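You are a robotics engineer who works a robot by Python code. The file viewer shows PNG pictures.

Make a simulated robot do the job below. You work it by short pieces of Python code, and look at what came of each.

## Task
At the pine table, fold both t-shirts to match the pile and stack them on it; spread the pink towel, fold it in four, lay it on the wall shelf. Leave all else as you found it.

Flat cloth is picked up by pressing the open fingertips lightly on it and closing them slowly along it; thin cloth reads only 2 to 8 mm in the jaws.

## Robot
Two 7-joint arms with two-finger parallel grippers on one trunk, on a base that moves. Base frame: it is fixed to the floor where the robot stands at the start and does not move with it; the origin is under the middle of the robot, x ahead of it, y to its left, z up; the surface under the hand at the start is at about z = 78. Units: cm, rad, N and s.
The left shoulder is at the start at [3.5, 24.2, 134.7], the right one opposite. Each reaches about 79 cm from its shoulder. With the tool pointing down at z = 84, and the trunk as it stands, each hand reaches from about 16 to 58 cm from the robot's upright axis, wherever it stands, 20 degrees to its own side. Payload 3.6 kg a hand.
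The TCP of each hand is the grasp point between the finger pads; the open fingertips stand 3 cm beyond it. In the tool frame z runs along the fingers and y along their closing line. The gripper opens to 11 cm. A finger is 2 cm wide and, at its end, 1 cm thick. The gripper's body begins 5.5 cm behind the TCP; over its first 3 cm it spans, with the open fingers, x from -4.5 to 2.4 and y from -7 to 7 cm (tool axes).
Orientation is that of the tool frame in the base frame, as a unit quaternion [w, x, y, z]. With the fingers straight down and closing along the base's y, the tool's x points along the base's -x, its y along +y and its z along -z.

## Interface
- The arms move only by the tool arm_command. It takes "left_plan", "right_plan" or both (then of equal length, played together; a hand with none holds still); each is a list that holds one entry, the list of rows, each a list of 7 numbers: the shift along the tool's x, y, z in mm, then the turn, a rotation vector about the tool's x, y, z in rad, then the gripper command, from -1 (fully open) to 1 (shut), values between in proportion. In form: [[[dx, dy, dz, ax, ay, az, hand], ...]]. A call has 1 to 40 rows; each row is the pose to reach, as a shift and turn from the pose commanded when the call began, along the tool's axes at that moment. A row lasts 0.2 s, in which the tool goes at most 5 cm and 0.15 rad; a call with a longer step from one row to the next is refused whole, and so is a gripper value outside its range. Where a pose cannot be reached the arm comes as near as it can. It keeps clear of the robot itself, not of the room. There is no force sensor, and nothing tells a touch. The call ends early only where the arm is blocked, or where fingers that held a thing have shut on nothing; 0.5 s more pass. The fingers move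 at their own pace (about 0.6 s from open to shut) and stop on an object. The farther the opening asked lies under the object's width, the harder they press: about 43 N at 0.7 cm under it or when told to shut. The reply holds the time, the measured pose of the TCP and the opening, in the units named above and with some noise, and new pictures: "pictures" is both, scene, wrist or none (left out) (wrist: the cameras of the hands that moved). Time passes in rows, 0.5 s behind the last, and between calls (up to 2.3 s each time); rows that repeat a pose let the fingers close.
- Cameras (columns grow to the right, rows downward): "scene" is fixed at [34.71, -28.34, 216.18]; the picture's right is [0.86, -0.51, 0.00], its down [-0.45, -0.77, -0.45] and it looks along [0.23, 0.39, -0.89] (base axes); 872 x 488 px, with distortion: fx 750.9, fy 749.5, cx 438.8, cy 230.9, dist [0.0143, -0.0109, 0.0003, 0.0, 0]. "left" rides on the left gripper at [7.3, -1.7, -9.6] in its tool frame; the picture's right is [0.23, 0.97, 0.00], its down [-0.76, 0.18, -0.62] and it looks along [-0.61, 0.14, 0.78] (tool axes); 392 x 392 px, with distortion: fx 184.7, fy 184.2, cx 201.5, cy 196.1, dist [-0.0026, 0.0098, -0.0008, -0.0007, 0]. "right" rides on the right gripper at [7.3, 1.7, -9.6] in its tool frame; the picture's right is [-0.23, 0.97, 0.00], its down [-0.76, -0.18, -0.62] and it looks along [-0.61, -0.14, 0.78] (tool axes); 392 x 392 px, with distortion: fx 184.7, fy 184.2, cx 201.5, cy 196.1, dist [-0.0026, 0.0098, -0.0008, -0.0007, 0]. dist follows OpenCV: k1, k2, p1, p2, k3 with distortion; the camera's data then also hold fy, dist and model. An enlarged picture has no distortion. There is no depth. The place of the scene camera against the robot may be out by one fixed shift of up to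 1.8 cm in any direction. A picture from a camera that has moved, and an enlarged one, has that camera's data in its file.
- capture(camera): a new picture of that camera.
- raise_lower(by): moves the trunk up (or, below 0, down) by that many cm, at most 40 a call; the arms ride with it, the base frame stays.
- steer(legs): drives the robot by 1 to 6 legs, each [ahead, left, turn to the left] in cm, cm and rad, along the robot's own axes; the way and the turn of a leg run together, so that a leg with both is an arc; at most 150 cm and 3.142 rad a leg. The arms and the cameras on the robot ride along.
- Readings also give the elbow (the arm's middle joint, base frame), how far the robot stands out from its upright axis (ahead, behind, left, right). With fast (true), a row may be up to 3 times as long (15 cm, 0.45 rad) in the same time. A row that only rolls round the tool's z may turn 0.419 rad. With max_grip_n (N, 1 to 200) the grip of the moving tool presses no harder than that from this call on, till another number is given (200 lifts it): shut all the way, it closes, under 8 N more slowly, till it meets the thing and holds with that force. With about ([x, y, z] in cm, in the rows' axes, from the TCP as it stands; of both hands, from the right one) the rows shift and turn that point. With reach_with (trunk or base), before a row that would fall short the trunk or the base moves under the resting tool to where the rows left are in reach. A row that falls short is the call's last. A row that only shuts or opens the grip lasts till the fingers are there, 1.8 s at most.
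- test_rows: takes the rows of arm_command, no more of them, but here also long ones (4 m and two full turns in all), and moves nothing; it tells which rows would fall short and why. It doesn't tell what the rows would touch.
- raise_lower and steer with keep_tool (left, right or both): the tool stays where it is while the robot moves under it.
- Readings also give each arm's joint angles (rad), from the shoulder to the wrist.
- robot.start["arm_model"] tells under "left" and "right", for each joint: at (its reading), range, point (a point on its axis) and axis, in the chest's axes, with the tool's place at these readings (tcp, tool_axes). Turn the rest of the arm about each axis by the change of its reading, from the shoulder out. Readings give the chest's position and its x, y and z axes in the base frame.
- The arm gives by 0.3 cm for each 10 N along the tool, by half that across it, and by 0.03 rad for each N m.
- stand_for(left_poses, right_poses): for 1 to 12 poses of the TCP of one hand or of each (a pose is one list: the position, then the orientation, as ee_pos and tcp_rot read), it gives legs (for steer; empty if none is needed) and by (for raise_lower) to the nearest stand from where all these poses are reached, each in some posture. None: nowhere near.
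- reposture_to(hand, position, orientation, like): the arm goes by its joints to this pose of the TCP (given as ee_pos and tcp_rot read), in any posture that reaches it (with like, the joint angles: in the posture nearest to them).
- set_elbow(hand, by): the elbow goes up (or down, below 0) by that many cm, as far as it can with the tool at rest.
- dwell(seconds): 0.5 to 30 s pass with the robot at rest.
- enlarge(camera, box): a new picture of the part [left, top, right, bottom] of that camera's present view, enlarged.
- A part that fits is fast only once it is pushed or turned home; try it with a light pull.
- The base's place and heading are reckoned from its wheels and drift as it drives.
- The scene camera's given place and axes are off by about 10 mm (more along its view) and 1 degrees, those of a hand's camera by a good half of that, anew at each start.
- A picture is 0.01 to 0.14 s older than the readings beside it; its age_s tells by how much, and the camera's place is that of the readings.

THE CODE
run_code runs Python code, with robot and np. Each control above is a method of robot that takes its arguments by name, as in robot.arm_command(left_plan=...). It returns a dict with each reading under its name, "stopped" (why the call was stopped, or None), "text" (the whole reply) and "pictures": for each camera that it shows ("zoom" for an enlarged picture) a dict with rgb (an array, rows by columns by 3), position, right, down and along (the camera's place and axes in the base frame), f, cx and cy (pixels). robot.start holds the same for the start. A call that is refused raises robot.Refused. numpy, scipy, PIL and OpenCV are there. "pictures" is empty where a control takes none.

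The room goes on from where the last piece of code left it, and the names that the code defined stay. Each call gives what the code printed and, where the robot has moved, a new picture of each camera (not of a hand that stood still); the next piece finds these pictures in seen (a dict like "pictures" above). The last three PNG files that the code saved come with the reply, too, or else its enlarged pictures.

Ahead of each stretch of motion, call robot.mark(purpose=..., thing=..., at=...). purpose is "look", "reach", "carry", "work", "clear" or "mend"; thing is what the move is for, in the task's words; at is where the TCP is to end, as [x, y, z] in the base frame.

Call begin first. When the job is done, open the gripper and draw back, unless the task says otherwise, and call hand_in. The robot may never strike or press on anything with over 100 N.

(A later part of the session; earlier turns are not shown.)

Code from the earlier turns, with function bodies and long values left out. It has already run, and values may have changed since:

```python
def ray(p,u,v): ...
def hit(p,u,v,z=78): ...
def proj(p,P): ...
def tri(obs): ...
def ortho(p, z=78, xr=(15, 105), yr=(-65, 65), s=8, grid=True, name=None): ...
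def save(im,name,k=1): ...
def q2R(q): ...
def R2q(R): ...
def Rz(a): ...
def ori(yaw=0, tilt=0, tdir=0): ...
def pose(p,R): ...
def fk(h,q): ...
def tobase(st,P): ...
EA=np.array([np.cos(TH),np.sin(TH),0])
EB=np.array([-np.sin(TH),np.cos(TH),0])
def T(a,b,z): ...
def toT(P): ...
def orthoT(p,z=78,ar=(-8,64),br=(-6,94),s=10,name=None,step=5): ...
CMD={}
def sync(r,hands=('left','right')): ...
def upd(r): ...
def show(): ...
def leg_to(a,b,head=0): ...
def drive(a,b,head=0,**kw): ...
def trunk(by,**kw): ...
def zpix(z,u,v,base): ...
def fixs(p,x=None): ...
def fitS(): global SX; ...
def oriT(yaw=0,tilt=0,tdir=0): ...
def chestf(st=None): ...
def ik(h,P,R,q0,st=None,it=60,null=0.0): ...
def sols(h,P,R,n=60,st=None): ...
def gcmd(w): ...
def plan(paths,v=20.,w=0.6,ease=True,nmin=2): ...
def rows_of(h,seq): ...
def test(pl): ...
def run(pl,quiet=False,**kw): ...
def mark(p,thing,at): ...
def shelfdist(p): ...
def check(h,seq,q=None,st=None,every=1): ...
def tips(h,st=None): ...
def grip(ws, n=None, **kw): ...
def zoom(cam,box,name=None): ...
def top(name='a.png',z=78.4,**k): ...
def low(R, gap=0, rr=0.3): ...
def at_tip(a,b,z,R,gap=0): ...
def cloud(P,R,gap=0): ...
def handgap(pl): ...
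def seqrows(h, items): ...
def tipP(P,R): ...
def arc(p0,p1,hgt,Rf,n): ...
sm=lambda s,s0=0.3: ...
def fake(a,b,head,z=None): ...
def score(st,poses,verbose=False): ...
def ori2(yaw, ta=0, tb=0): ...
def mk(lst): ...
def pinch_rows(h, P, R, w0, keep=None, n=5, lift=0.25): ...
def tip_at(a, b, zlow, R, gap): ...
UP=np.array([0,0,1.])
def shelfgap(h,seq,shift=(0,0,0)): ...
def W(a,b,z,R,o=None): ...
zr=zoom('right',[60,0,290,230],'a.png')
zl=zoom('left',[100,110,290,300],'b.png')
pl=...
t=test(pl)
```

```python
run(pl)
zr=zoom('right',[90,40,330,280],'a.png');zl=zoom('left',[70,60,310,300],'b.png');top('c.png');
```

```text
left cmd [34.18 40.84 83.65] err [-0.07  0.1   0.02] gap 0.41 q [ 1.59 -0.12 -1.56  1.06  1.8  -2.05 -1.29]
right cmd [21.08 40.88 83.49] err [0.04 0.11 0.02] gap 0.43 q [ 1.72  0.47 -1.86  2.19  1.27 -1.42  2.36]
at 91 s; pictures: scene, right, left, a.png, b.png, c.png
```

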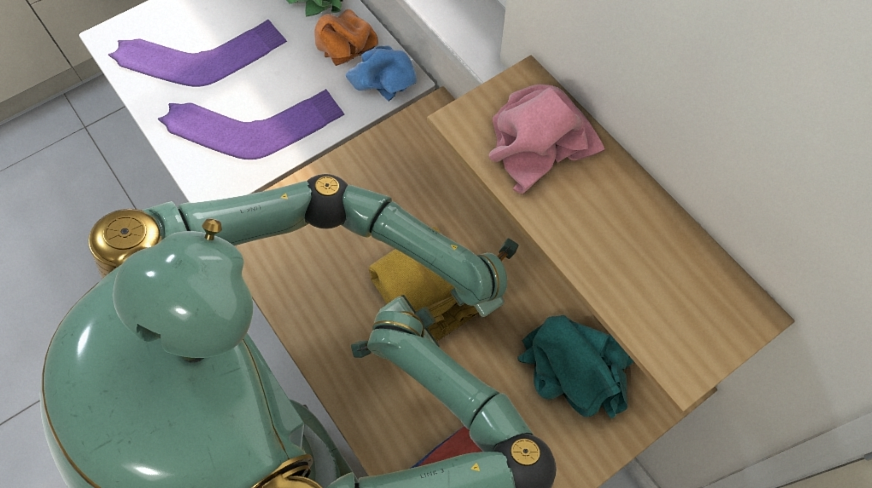

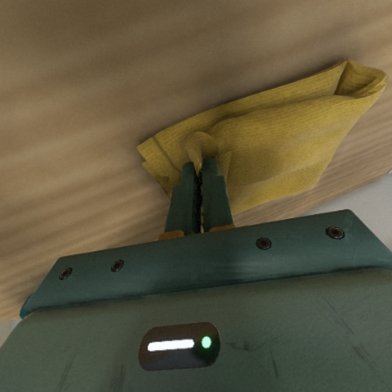

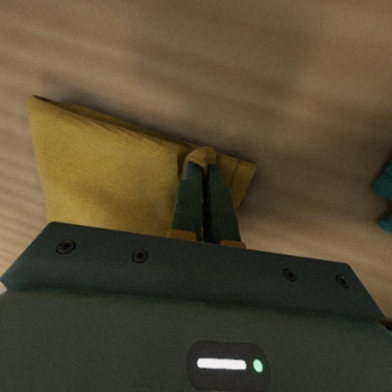

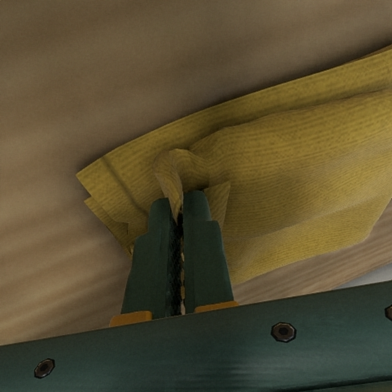

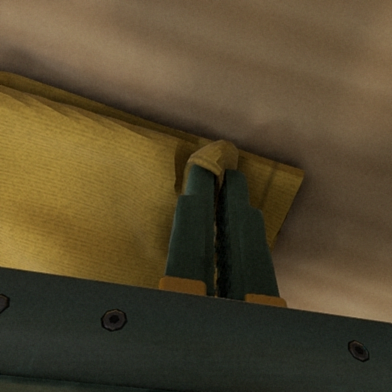

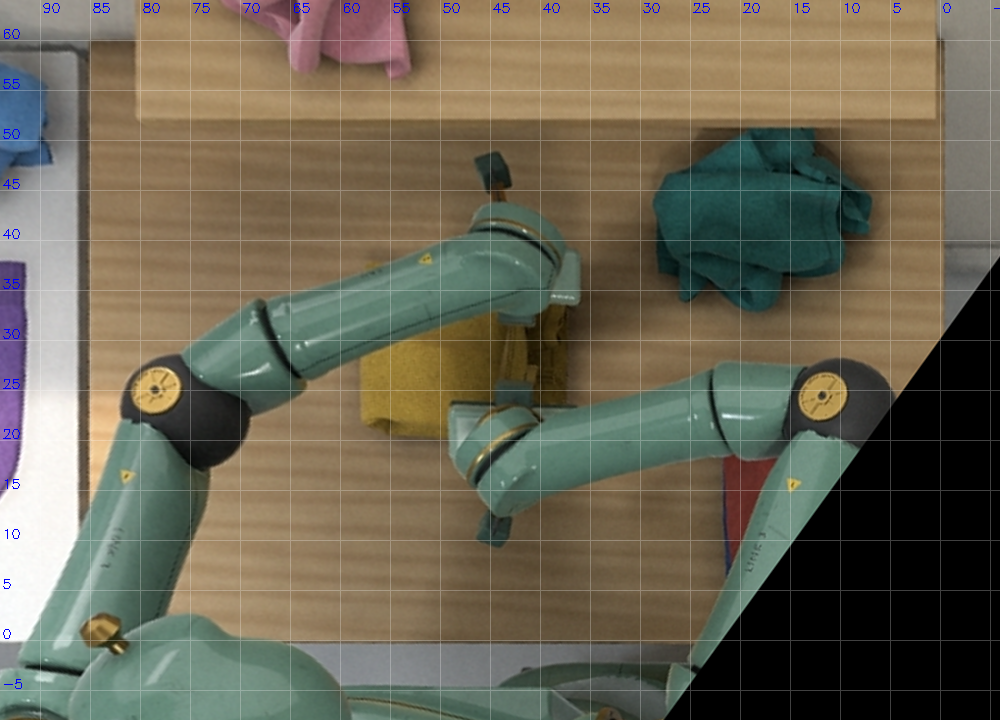

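```python
mark('clear','yellow t-shirt',T(34.2,38,86))
pl=plan({'left':[W(34.7,41.0,80.3,ori2(-180,10,12),0),W(34.7,38.8,80.2,ori2(-180,10,6),2.4),W(34.7,36.3,80.2,ori2(-180,10,0),2.6),W(34.7,36.3,83,ori2(-180,12,-3),3.5)],
 'right':[W(22.1,41.0,80.3,ori2(0,22,12),0),W(22.0,38.8,80.2,ori2(0,22,6),2.4),W(22.0,36.3,80.2,ori2(0,22,0),2.6),W(22.0,36.3,83,ori2(0,24,-3),3.5)]},v=[3,4,5,8])
t=test(pl);print(t,handgap(pl),shelfgap('left',pl['left']))
if t.startswith('every'): run(pl)
zr=zoom('right',[130,20,370,260],'a.png');zl=zoom('left',[20,60,260,300],'b.png');zoom('scene',[350,210,530,360],'c.png');
```

```text
every row is in reach 5.2 3.8
left cmd [34.08 36.45 85.93] err [ 0.02 -0.   -0.02] gap 3.6 q [ 1.56 -0.06 -1.43  1.18  1.68 -1.82 -1.35]
right cmd [20.78 36.44 85.74] err [-0.01  0.1  -0.01] gap 3.34 q [ 1.91  0.39 -1.96  2.22  1.56 -1.69  2.43]
at 94 s; pictures: scene, right, left, a.png, b.png, c.png
```

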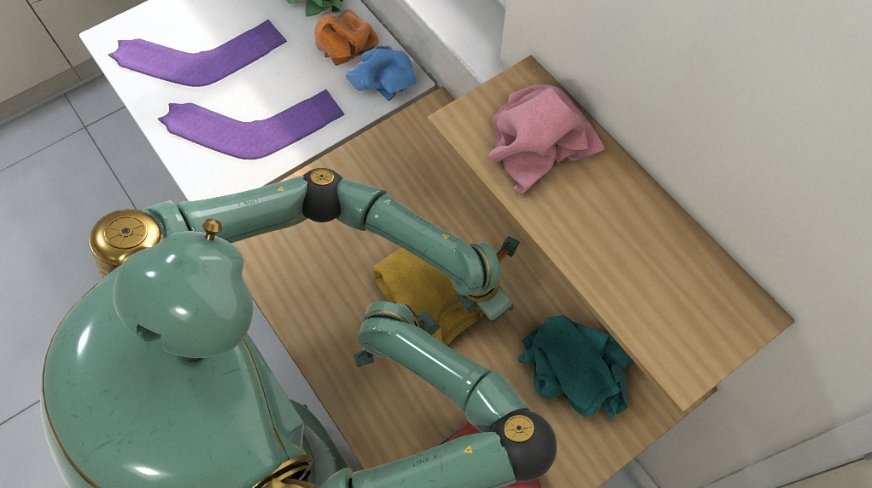

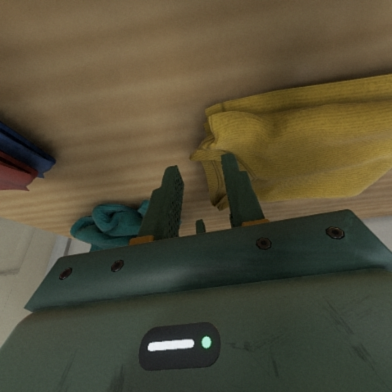

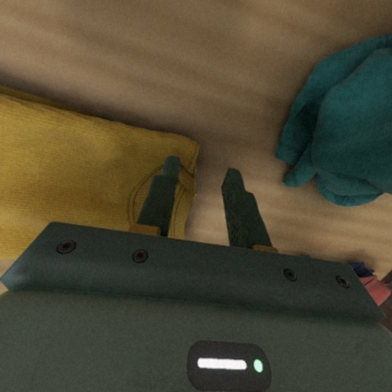

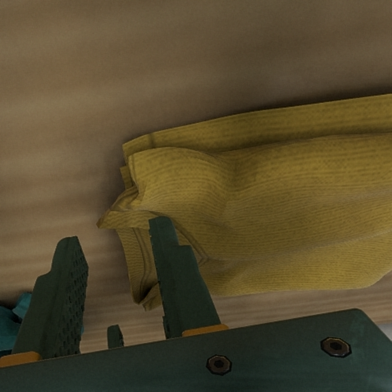

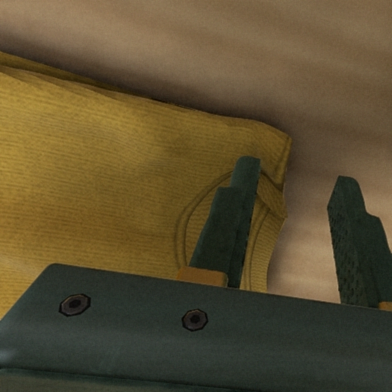

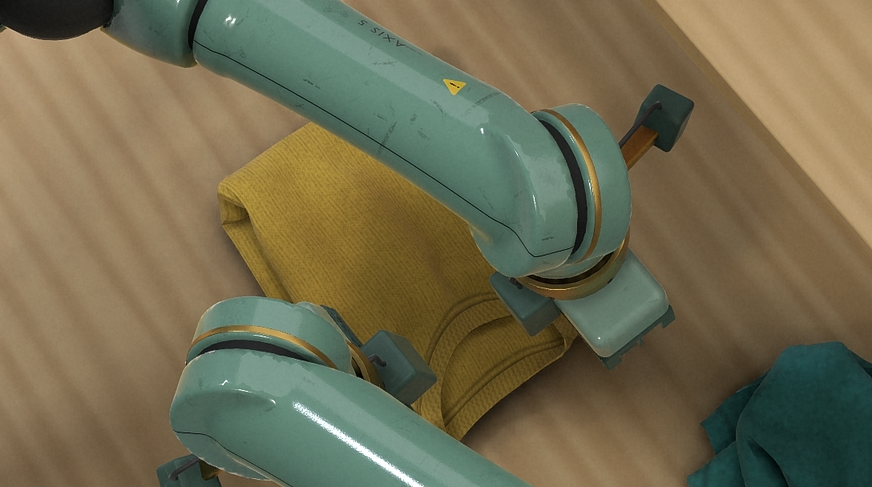

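```python
zr=zoom('right',[150,0,392,242]);zl=zoom('left',[0,50,250,300])
orthoT(zr,z=79,ar=(16,42),br=(30,62),s=25,step=2,name='a.png');orthoT(zl,z=79,ar=(16,42),br=(30,62),s=25,step=2,name='b.png');
orthoT(zoom('scene',[350,210,530,360]),z=79.8,ar=(16,42),br=(30,62),s=25,step=2,name='c.png');
```

```text
at 94 s; pictures: a.png, b.png, c.png
```

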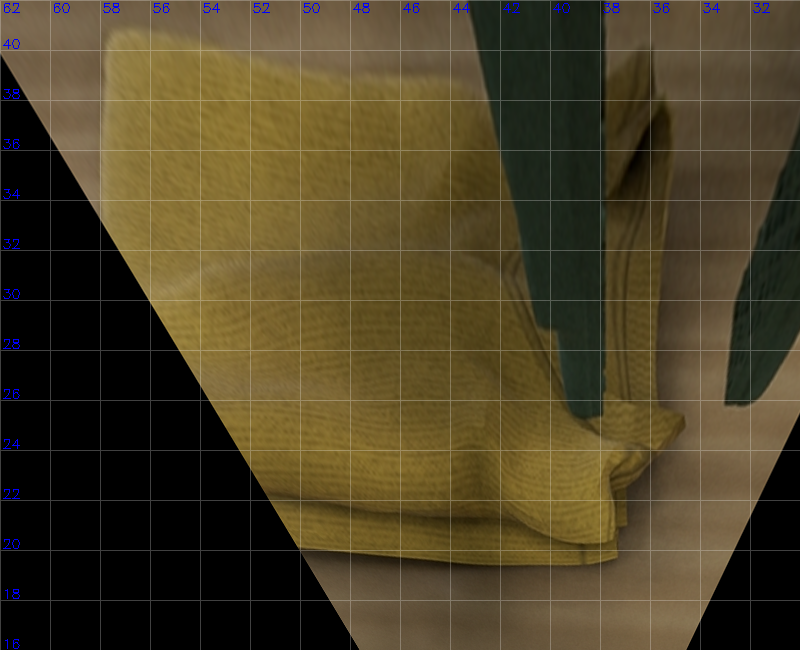

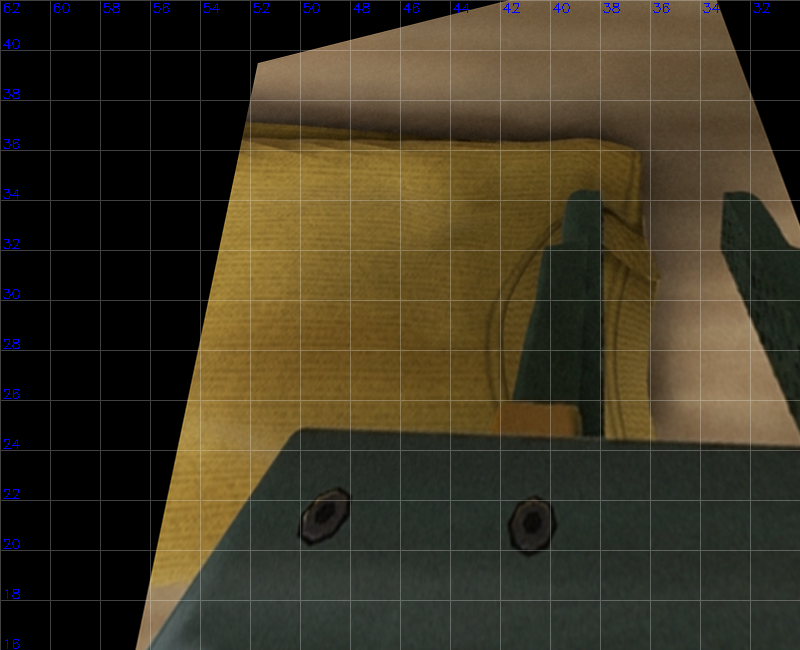

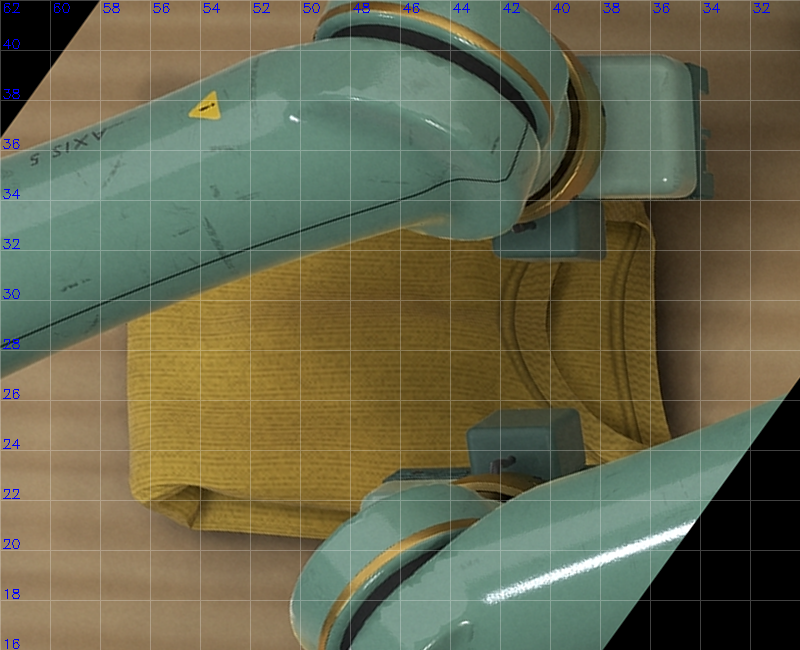

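```python
def edge_pose(piv,R,gap,inward):
    # TCP such that the inner fingertip's pad-side lowest edge is at piv
    y=R[:,1];s=np.sign(y@inward);x=R[:,0]
    off=3*R[:,2]+s*y*gap/2
    P=np.array(piv)-off;P[2]+=0.7*abs(x[2])
    return P
pivL=T(34.6,42.4,79.4);pivR=T(22.4,43.0,79.15)
RLp=lambda t:ori2(-180,8,t);RRp=lambda t:ori2(0,20,t)
mark('reach','yellow t-shirt',edge_pose(pivL,RLp(10),6,EB))
pl=plan({h:[(edge_pose(pv+3*UP,Rf(10),6,EB),Rf(10),6),(edge_pose(pv,Rf(10),6,EB),Rf(10),6)] for h,pv,Rf in(('left',pivL,RLp),('right',pivR,RRp))},v=[7,4])
t=test(pl);print(t,handgap(pl),shelfgap('left',pl['left']))
if t.startswith('every'): run(pl)
zoom('left',[120,90,300,270],'a.png');zoom('right',[110,90,290,270],'b.png');
```

```text
every row is in reach 5.0 2.7
left cmd [34.18 38.93 81.9 ] err [-0.01  0.01  0.12] gap 5.98 q [ 1.54 -0.16 -1.52  0.97  1.75 -1.96 -1.38]
right cmd [21.37 39.56 81.64] err [0.   0.12 0.2 ] gap 6.02 q [ 1.71  0.45 -1.88  2.14  1.34 -1.46  2.3 ]
at 96 s; pictures: scene, right, left, a.png, b.png
```

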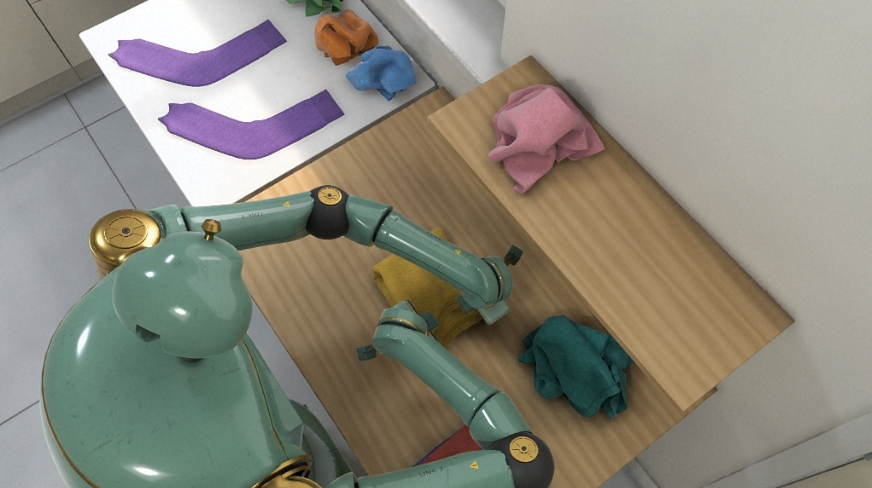

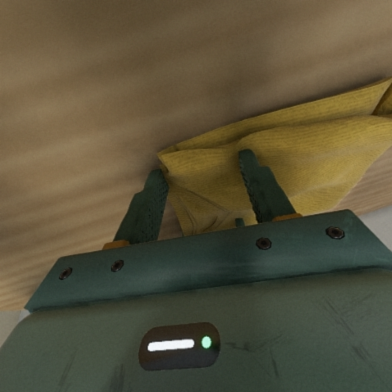

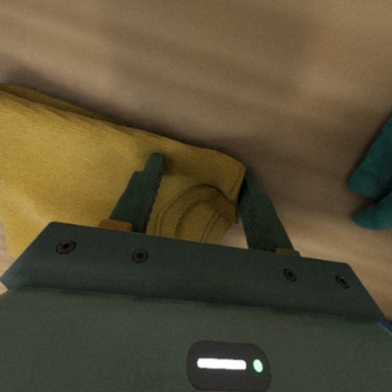

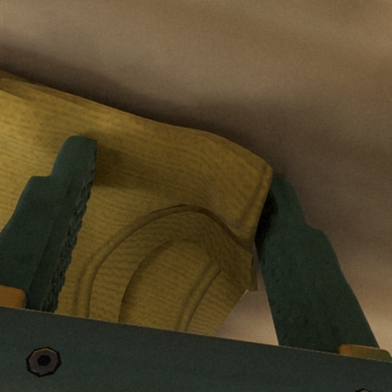

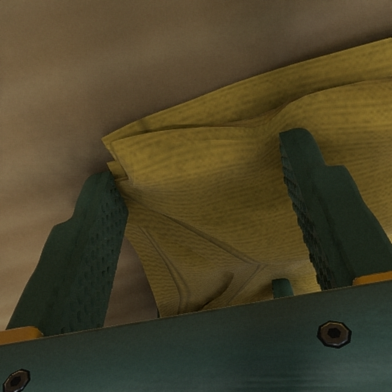

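```python
mark('carry','yellow t-shirt',T(34.2,41,82.4))
pl={}
for h,pv,Rf in(('left',pivL,RLp),('right',pivR,RRp)):
    it=[(edge_pose(pv,Rf(t_),o,EB),Rf(t_),o) for o,t_ in zip(np.linspace(6,1.2,8)[1:],np.linspace(10,18,8)[1:])]
    it+=[(it[-1][0],it[-1][1],0),(it[-1][0]+0.2*UP,it[-1][1],0)]
    pl[h]=seqrows(h,it)
t=test(pl);print(t)
if t.startswith('every'): run(pl)
zoom('left',[120,90,300,270],'a.png');zoom('right',[110,90,290,270],'b.png');
```

```text
every row is in reach
!! clock: 98.2
left_ee_pos: [68.9, 13.84, 82.16]
left_tcp_rot: [-0.16, 0.985, 0.031, 0.065]
left_finger_gap: 1.01
left_joint angles: [1.56, -0.183, -1.569, 0.941, 1.799, -2.089, -1.325]
left_elbow: [49.82, 31.1, 103.6]
right_ee_pos: [56.09, 13.54, 81.9]
right_tcp_rot: [0.165, -0.016, 0.973, 0.162]
right_finger_gap: 1.18
right_joint angles: [1.644, 0.482, -1.834, 2.143, 1.22, -1.347, 2.279]
right_elbow: [53.61, -20.5, 105.51]
left joints allow a turn about the tool's z of: [1.571, -4.538]
right joints allow a turn about the tool's z of: [0.873, -5.934]
trunk travel left (down, up): [-22.4, 53.9]
robot x, y, heading: [11.41, 11.97, 0.094]
stands out: [65.0, 30.0, 30.0, 43.0]
chest position: [20.13, 12.81, 111.07]
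chest axes: [[0.9707, 0.0861, -0.2243], [-0.0883, 0.9961, 0.0002], [0.2234, 0.0196, 0.9745]]
stopped in row 7 (left hand): the held thing left the tool; the commanded pose is now the measured one
at 98 s; pictures: scene, right, left, a.png, b.png
```

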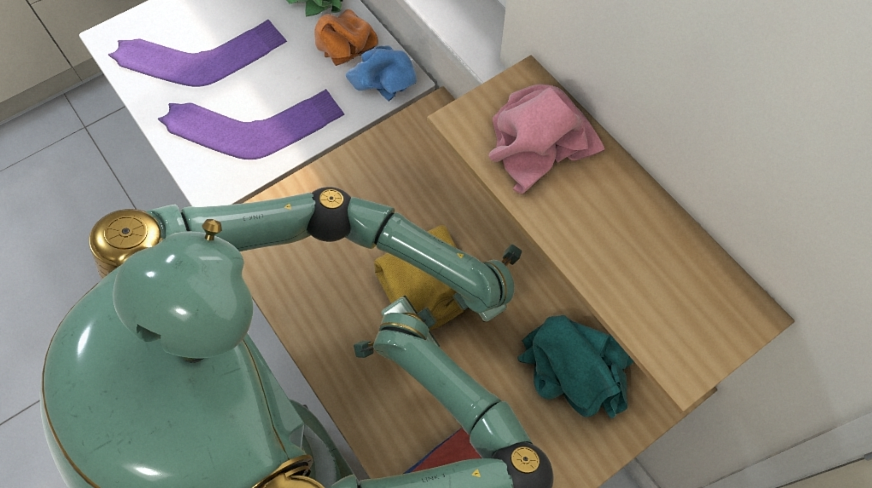

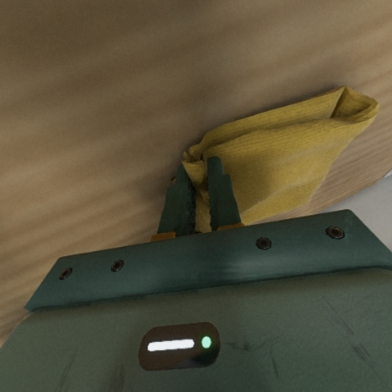

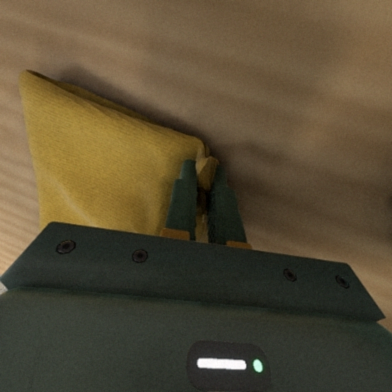

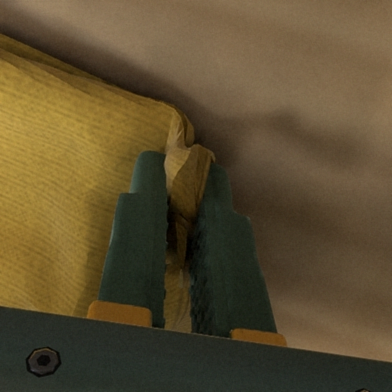

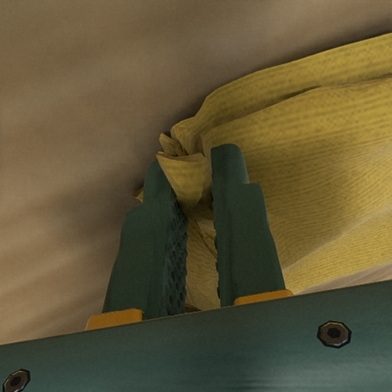

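```python
ok=run({h:[(CMD[h][0],CMD[h][1],1.0)]*2 for h in('left','right')})
zoom('left',[120,90,300,270],'a.png');zoom('right',[110,90,290,270],'b.png');
```

```text
left cmd [34.12 40.88 82.16] err [0.   0.02 0.  ] gap 1.01 q [ 1.56 -0.18 -1.57  0.94  1.8  -2.09 -1.33]
right cmd [21.33 41.67 81.9 ] err [-0.03  0.04  0.12] gap 0.86 q [ 1.65  0.48 -1.83  2.15  1.22 -1.35  2.28]
at 99 s; pictures: scene, right, a.png, b.png
```

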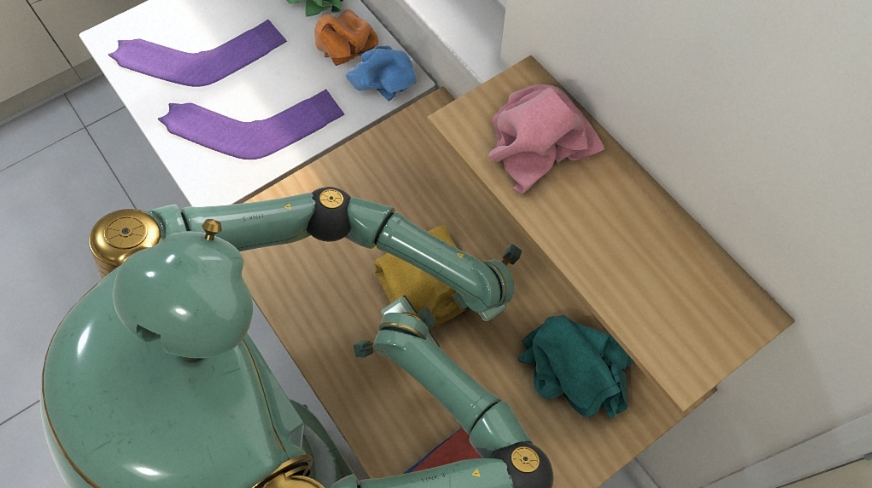

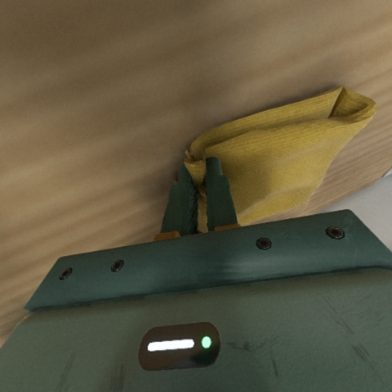

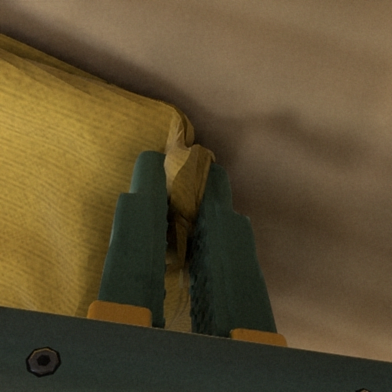

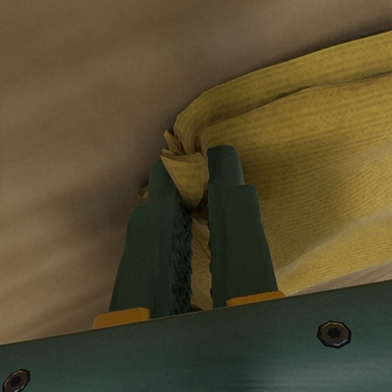

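```python
def tipof(h): return CMD[h][0]+3*CMD[h][1][:,2]
SEP=np.linalg.norm(tipof('left')-tipof('right'));print(toT(tipof('left')),toT(tipof('right')),SEP)
def pair(a,b,z,rot,tb,sep=None,tl=8,tr=20,o=None):
    sep=sep or SEP;Q=Rz(rot);c=T(a,b,z);d=Q@EA*sep/2
    RL_=Q@ori2(-180,tl,tb);RR_=Q@ori2(0,tr,tb)
    return (tipP(c+d,RL_),RL_,o),(tipP(c-d,RR_),RR_,o)
def pairs(lst): return {'left':[p[0] for p in lst],'right':[p[1] for p in lst]}
mark('carry','yellow t-shirt',T(3,12.5,103))
pl=plan(pairs([pair(26,43,82,0,16,tl=12,tr=24),pair(22,45,87,5,10,tl=14,tr=26)]),v=8,w=0.5)
t=test(pl);print(t,handgap(pl),shelfgap('left',pl['left']))
if t.startswith('every'): run(pl)
zoom('left',[40,30,300,290],'a.png');zoom('right',[110,10,370,270],'b.png');
```

```text
[34.55 41.8  79.34] [22.35 42.55 79.22] 12.220889607810433
every row is in reach 4.7 5.6
left cmd [27.41 44.97 89.87] err [-0.02  0.04  0.07] gap 0.98 q [ 1.74  0.15 -1.59  1.66  2.02 -2.15 -0.84]
right cmd [14.64 43.89 89.66] err [ 0.03  0.02 -0.07] gap 0.84 q [ 1.88  0.27 -1.81  2.37  1.51 -1.72  2.67]
at 102 s; pictures: scene, right, left, a.png, b.png
```

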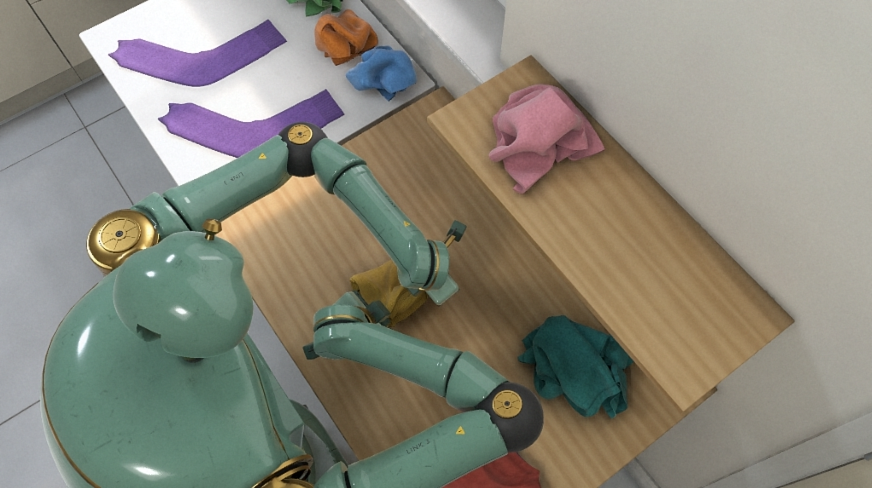

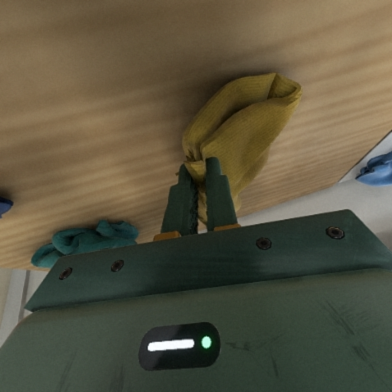

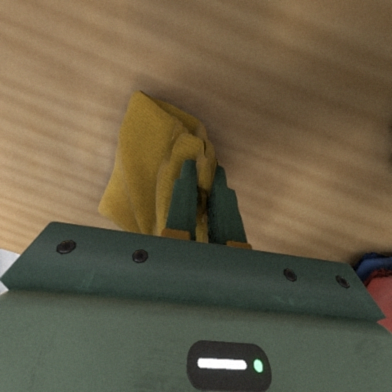

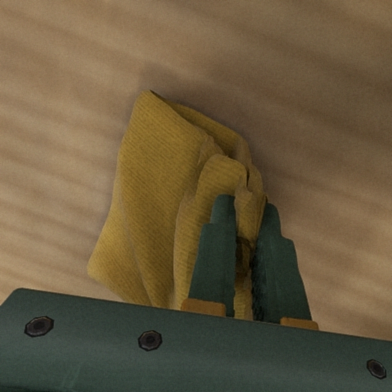

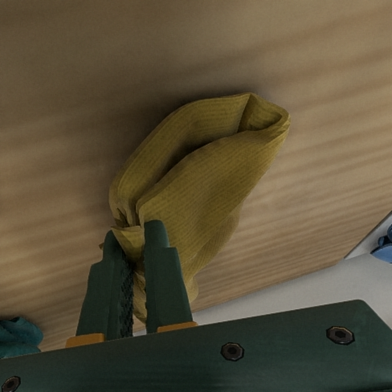

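```python
pl=plan(pairs([pair(20,45,93,25,6,tl=12,tr=24),pair(18,44,99,55,3,tl=6,tr=20),pair(16,43,101.5,90,0,tl=2,tr=18)]),v=14,w=0.55)
t=test(pl);print(t,handgap(pl),shelfgap('left',pl['left']))
if t.startswith('every') and shelfgap('left',pl['left'])>3: run(pl);show()
```

```text
every row is in reach 4.7 5.5
left cmd [ 16.    49.01 104.5 ] err [0.05 0.06 0.01] gap 0.86 q [ 2.37  0.37 -1.74  2.01  2.62 -1.74  0.5 ]
right cmd [ 16.    35.96 104.35] err [ 0.03  0.02 -0.04] gap 0.79 q [ 1.91  0.68 -1.27  2.2   2.44 -1.81  0.56]
left T [ 16.05  49.07 104.51] gap 0.86 q [ 2.37  0.37 -1.74  2.01  2.62 -1.74  0.5 ] elbT [ 12.71  76.89 126.82]
right T [ 16.03  35.98 104.31] gap 0.79 q [ 1.91  0.68 -1.27  2.2   2.44 -1.81  0.56] elbT [ 13.15   2.39 114.59]
base T [-23.32  43.92] head 0.5 chest [-14.58  44.04 111.16] bow 12.9 t 106.2 stopped None
at 106 s; pictures: scene, right, left
```

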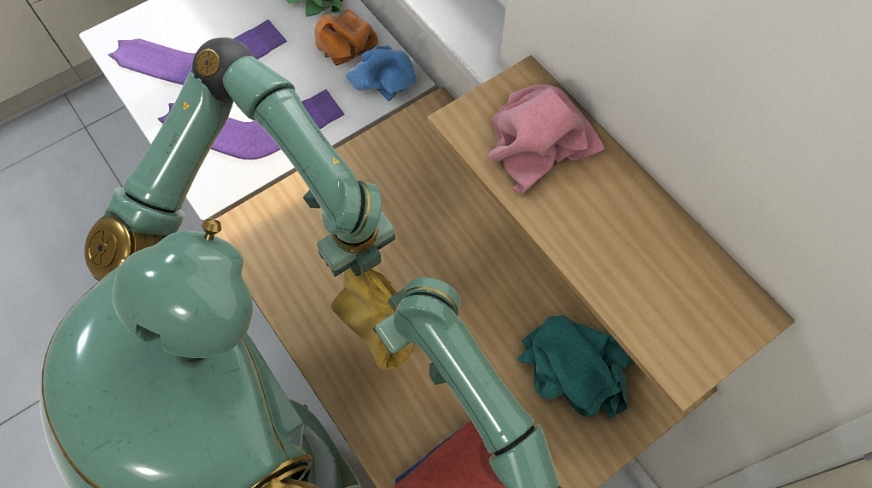

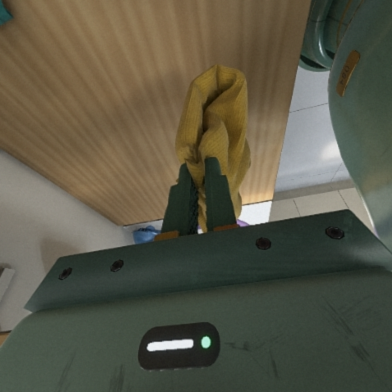

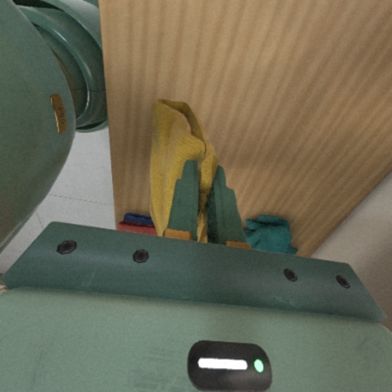

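```python
drive(-31,13.7,0);show()
zr=zoom('right',[100,20,340,260],'a.png');zl=zoom('left',[80,40,320,280],'b.png');
```

```text
left T [  8.5   18.43 104.53] gap 0.86 q [ 2.37  0.37 -1.74  2.01  2.62 -1.74  0.5 ] elbT [  5.37  46.33 126.79]
right T [  8.33   5.32 104.34] gap 0.79 q [ 1.91  0.68 -1.27  2.2   2.44 -1.81  0.56] elbT [  5.12 -28.25 114.6 ]
base T [-30.02  13.53] head -0.3 chest [-22.18  13.63 111.16] bow 12.9 t 109.2 stopped None
at 109 s; pictures: scene, right, left, a.png, b.png
```

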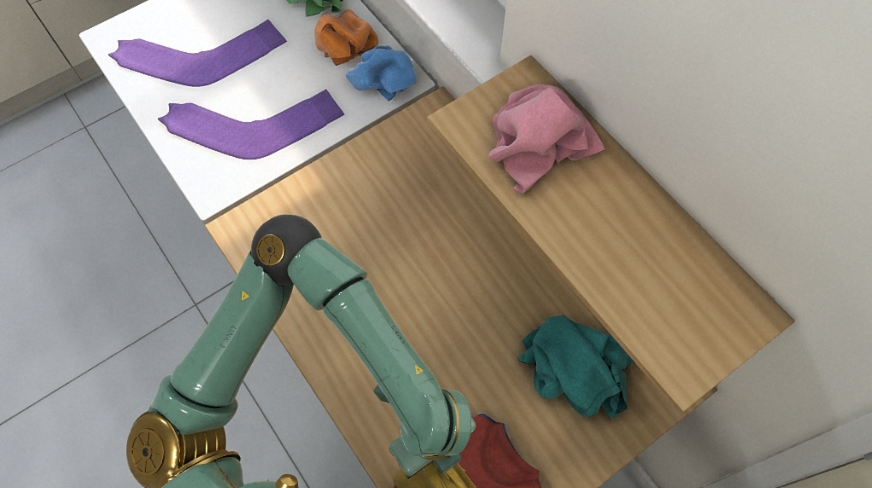

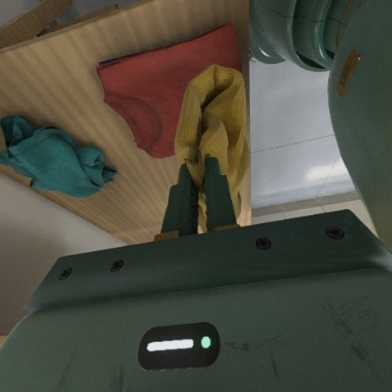

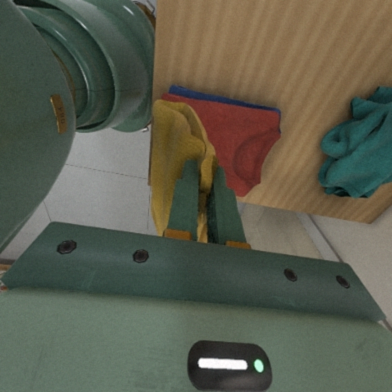

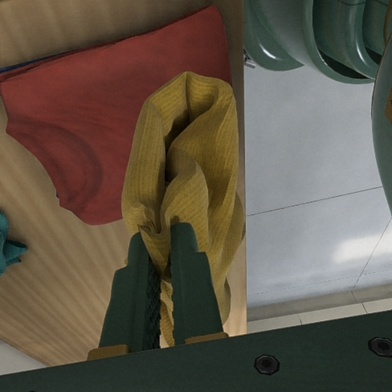

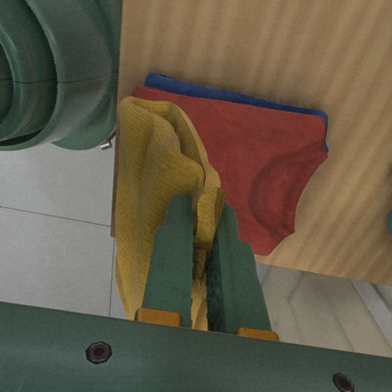

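```python
zr=zoom('right',[80,10,280,210]);zl=zoom('left',[130,60,310,240])
orthoT(zr,z=81.3,ar=(-4,28),br=(-4,28),s=20,step=2,name='a.png');orthoT(zl,z=81.3,ar=(-4,28),br=(-4,28),s=20,step=2,name='b.png')
zr_=zoom('right',[100,20,340,260]);zl_=zoom('left',[80,40,320,280])
for nm,z_,uv in(('R low',zr_,(188,72)),('R low near',zr_,(230,85)),('L low',zl_,(130,97)),('L low far',zl_,(172,102))):
    print(nm,[toT(hit(z_,*uv,zz_)) for zz_ in(84,85.5,87)])
for nm,a_,b_ in(('collar L',(59,205),(328,152)),('collar R',(6,130),(294,232)),('corner L',(88,224),(325,117))):
    X,e=tri([(zr_,*a_),(zl_,*b_)]);print(nm,toT(X),np.round(e,2))
```

```text
R low [array([ 5.23,  6.41, 84.  ]), array([ 5.3 ,  5.81, 85.5 ]), array([ 5.38,  5.21, 87.  ])]
R low near [array([ 2.  ,  8.21, 84.  ]), array([ 2.25,  7.51, 85.5 ]), array([ 2.5 ,  6.81, 87.  ])]
L low [array([ 2.16, 19.41, 84.  ]), array([ 2.4 , 19.71, 85.5 ]), array([ 2.64, 20.  , 87.  ])]
L low far [array([ 5.94, 19.82, 84.  ]), array([ 5.99, 20.09, 85.5 ]), array([ 6.04, 20.36, 87.  ])]
collar L [23.35 18.   80.89] [0.15 0.15]
collar R [23.32  7.85 81.57] [0.3 0.3]
corner L [20.99 21.35 81.66] [0.19 0.19]
at 109 s; pictures: a.png, b.png
```

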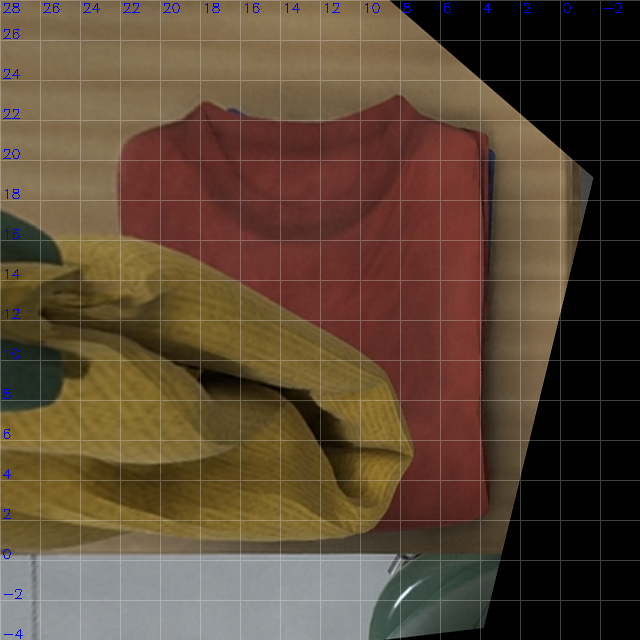

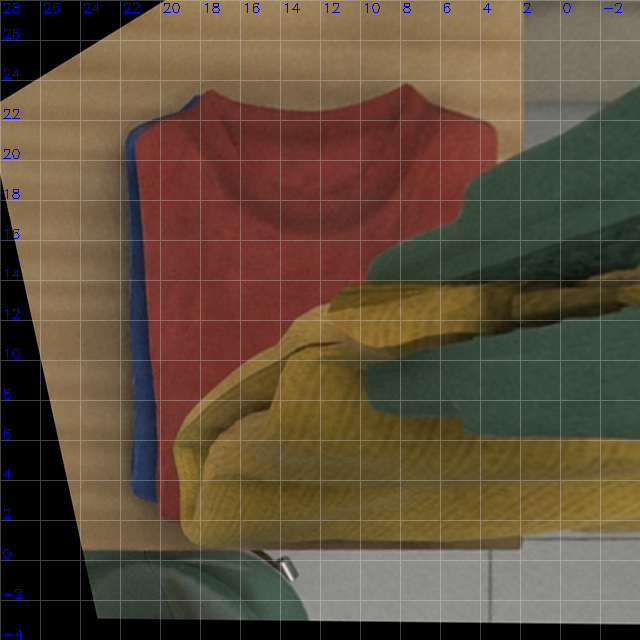

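```python
mark('carry','yellow t-shirt',T(18.5,12.5,86.3))
kw=dict(tl=4,tr=18)
pl=plan(pairs([pair(7.7,12.4,96.5,90,0,**kw),pair(11.5,12.4,93.2,90,8,**kw),pair(15,12.5,89,90,17,**kw),pair(17.4,12.5,83.9,90,24,tl=6,tr=19)]),v=8,w=0.5)
t=test(pl);print(t,handgap(pl),shelfgap('left',pl['left']))
if t.startswith('every'): run(pl)
zr=zoom('right',[120,10,392,282],'a.png');zl=zoom('left',[0,30,270,300],'b.png');
```

```text
every row is in reach 5.3 6.6
left cmd [18.61 18.3  86.63] err [-0.02 -0.04  0.1 ] gap 0.84 q [ 1.86  0.15 -1.9   1.28  2.66 -1.92  0.09]
right cmd [18.55  5.41 86.49] err [-0.01 -0.03  0.08] gap 0.77 q [ 1.51  0.49 -1.39  1.49  2.44 -1.87  0.06]
at 113 s; pictures: scene, right, left, a.png, b.png
```

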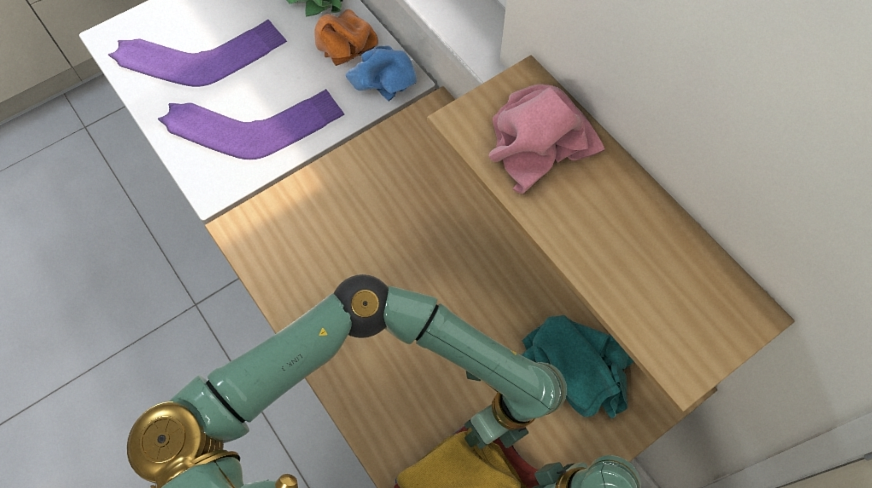

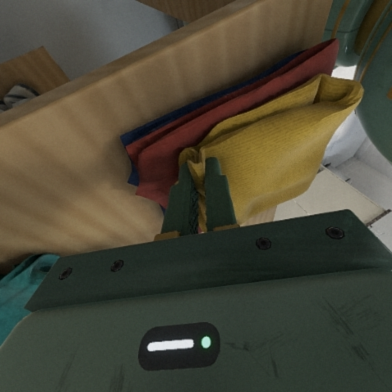

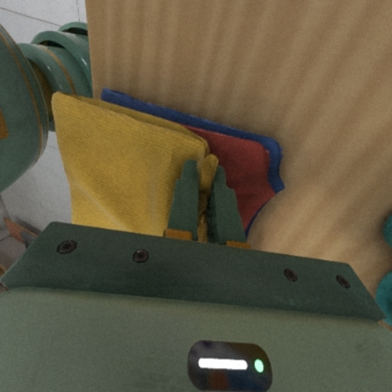

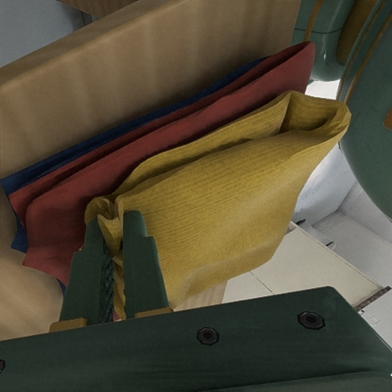

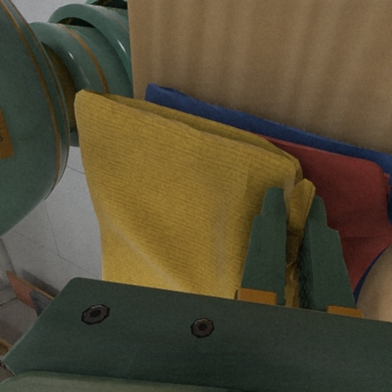

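```python
zs=zoom('scene',[385,400,545,488],'c.png')
for zz_ in(83.5,84.5,85.5): print(zz_,'R near top',toT(hit(zr,348,112,zz_)),'L near top',toT(hit(zl,78,92,zz_)))
print('R low',toT(hit(zr,291,90,82)),'red corner',toT(hit(zr,311,42,81.3)))
orthoT(zs,z=84,ar=(-4,28),br=(-4,28),s=20,step=2,name='a.png');
```

```text
83.5 R near top [-0.57  8.22 83.5 ] L near top [ 1.44 20.16 83.5 ]
84.5 R near top [ 1.48  6.93 84.5 ] L near top [ 2.92 20.49 84.5 ]
85.5 R near top [ 3.52  5.64 85.5 ] L near top [ 4.41 20.81 85.5 ]
R low [ 3.82  5.48 82.  ] red corner [ 2.38  3.72 81.3 ]
at 113 s; pictures: c.png, a.png
```

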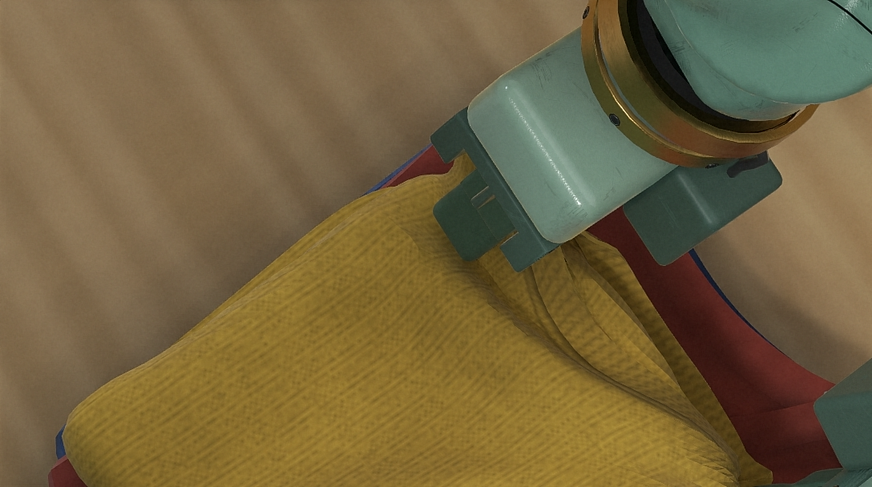

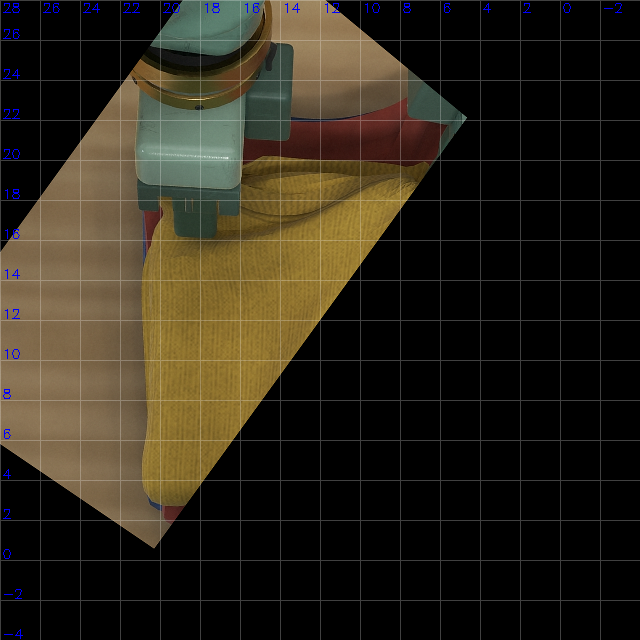

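```python
mark('clear','yellow t-shirt',T(20,12.5,87))
pl=plan(pairs([pair(18,12.5,83.7,90,18,tl=6,tr=19,o=2.0),pair(19.8,12.5,83.7,90,10,tl=6,tr=19,o=5.0)]),v=3,w=0.4)
t=test(pl);print(t,handgap(pl))
if t.startswith('every'): run(pl)
zr=zoom('right',[110,60,310,260],'a.png');zl=zoom('left',[100,70,300,270],'b.png');zs=zoom('scene',[385,400,545,488],'c.png')
```

```text
every row is in reach 5.3
left cmd [20.32 18.3  86.64] err [-0.03  0.02 -0.01] gap 5.02 q [ 1.89  0.2  -1.89  1.44  2.38 -1.75  0.14]
right cmd [20.29  5.41 86.49] err [-0.03 -0.   -0.01] gap 4.99 q [ 1.48  0.54 -1.34  1.64  2.15 -1.74  0.04]
at 115 s; pictures: scene, right, left, a.png, b.png, c.png
```

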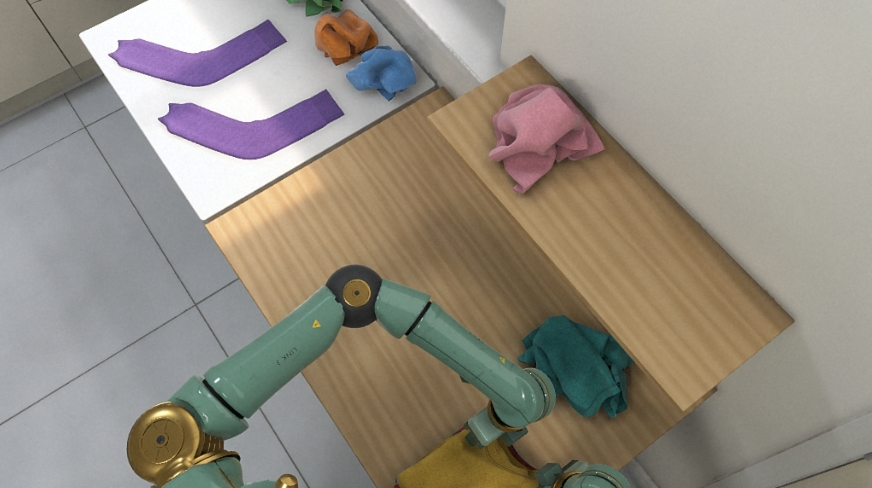

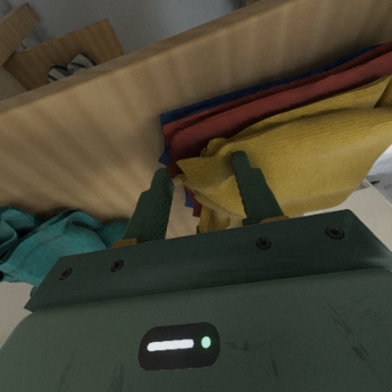

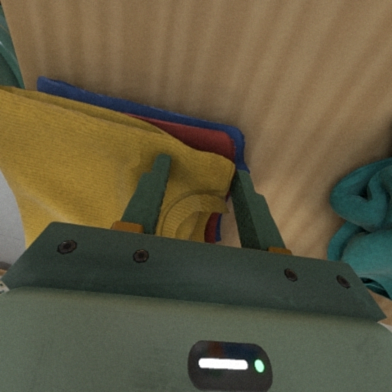

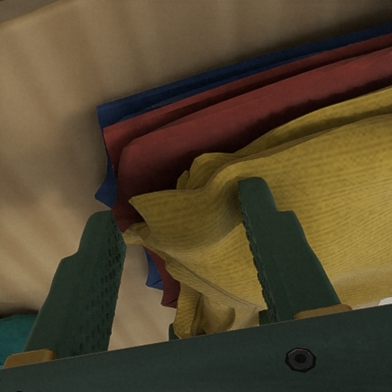

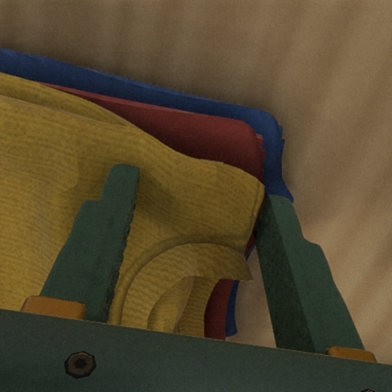

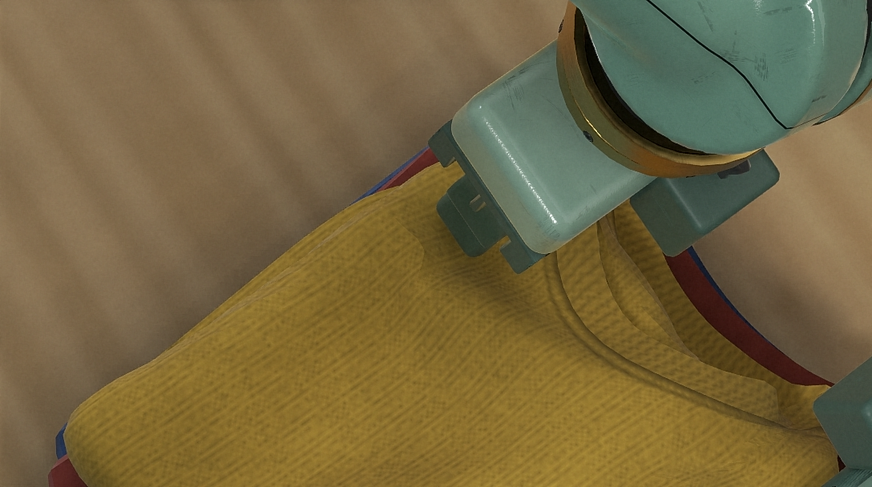

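```python
pl=plan({'left':[pair(22.5,12.5,83.6,90,6,tl=6,tr=19,o=5.5)[0],W(23,21,88,ori2(-80,5,0),5.5),W(24,30,96,ori2(-45,10,-5),5.5)],
         'right':[pair(22.5,12.5,83.6,90,6,tl=6,tr=19,o=5.5)[1],W(23,6,88,ori2(80,5,15),5.5),W(24,6,96,ori2(35,10,8),5.5)]},v=[4,12,18],w=0.6)
t=test(pl);print(t,handgap(pl),shelfgap('left',pl['left']),shelfgap('right',pl['right']))
if t.startswith('every') and min(shelfgap('left',pl['left']),shelfgap('right',pl['right']))>3: run(pl)
zs=zoom('scene',[385,400,545,488],'c.png')
```

```text
every row is in reach 5.2 7.5 8.4
left cmd [23.48 30.26 98.94] err [ 0.01 -0.01 -0.02] gap 5.33 q [ 2.23  0.7  -1.92  1.83  2.2  -1.51  0.75]
right cmd [23.48  5.59 98.93] err [-0.02  0.04  0.  ] gap 5.3 q [ 1.92  0.5  -1.51  1.74  2.13 -1.78  1.2 ]
at 118 s; pictures: scene, right, left, c.png
```

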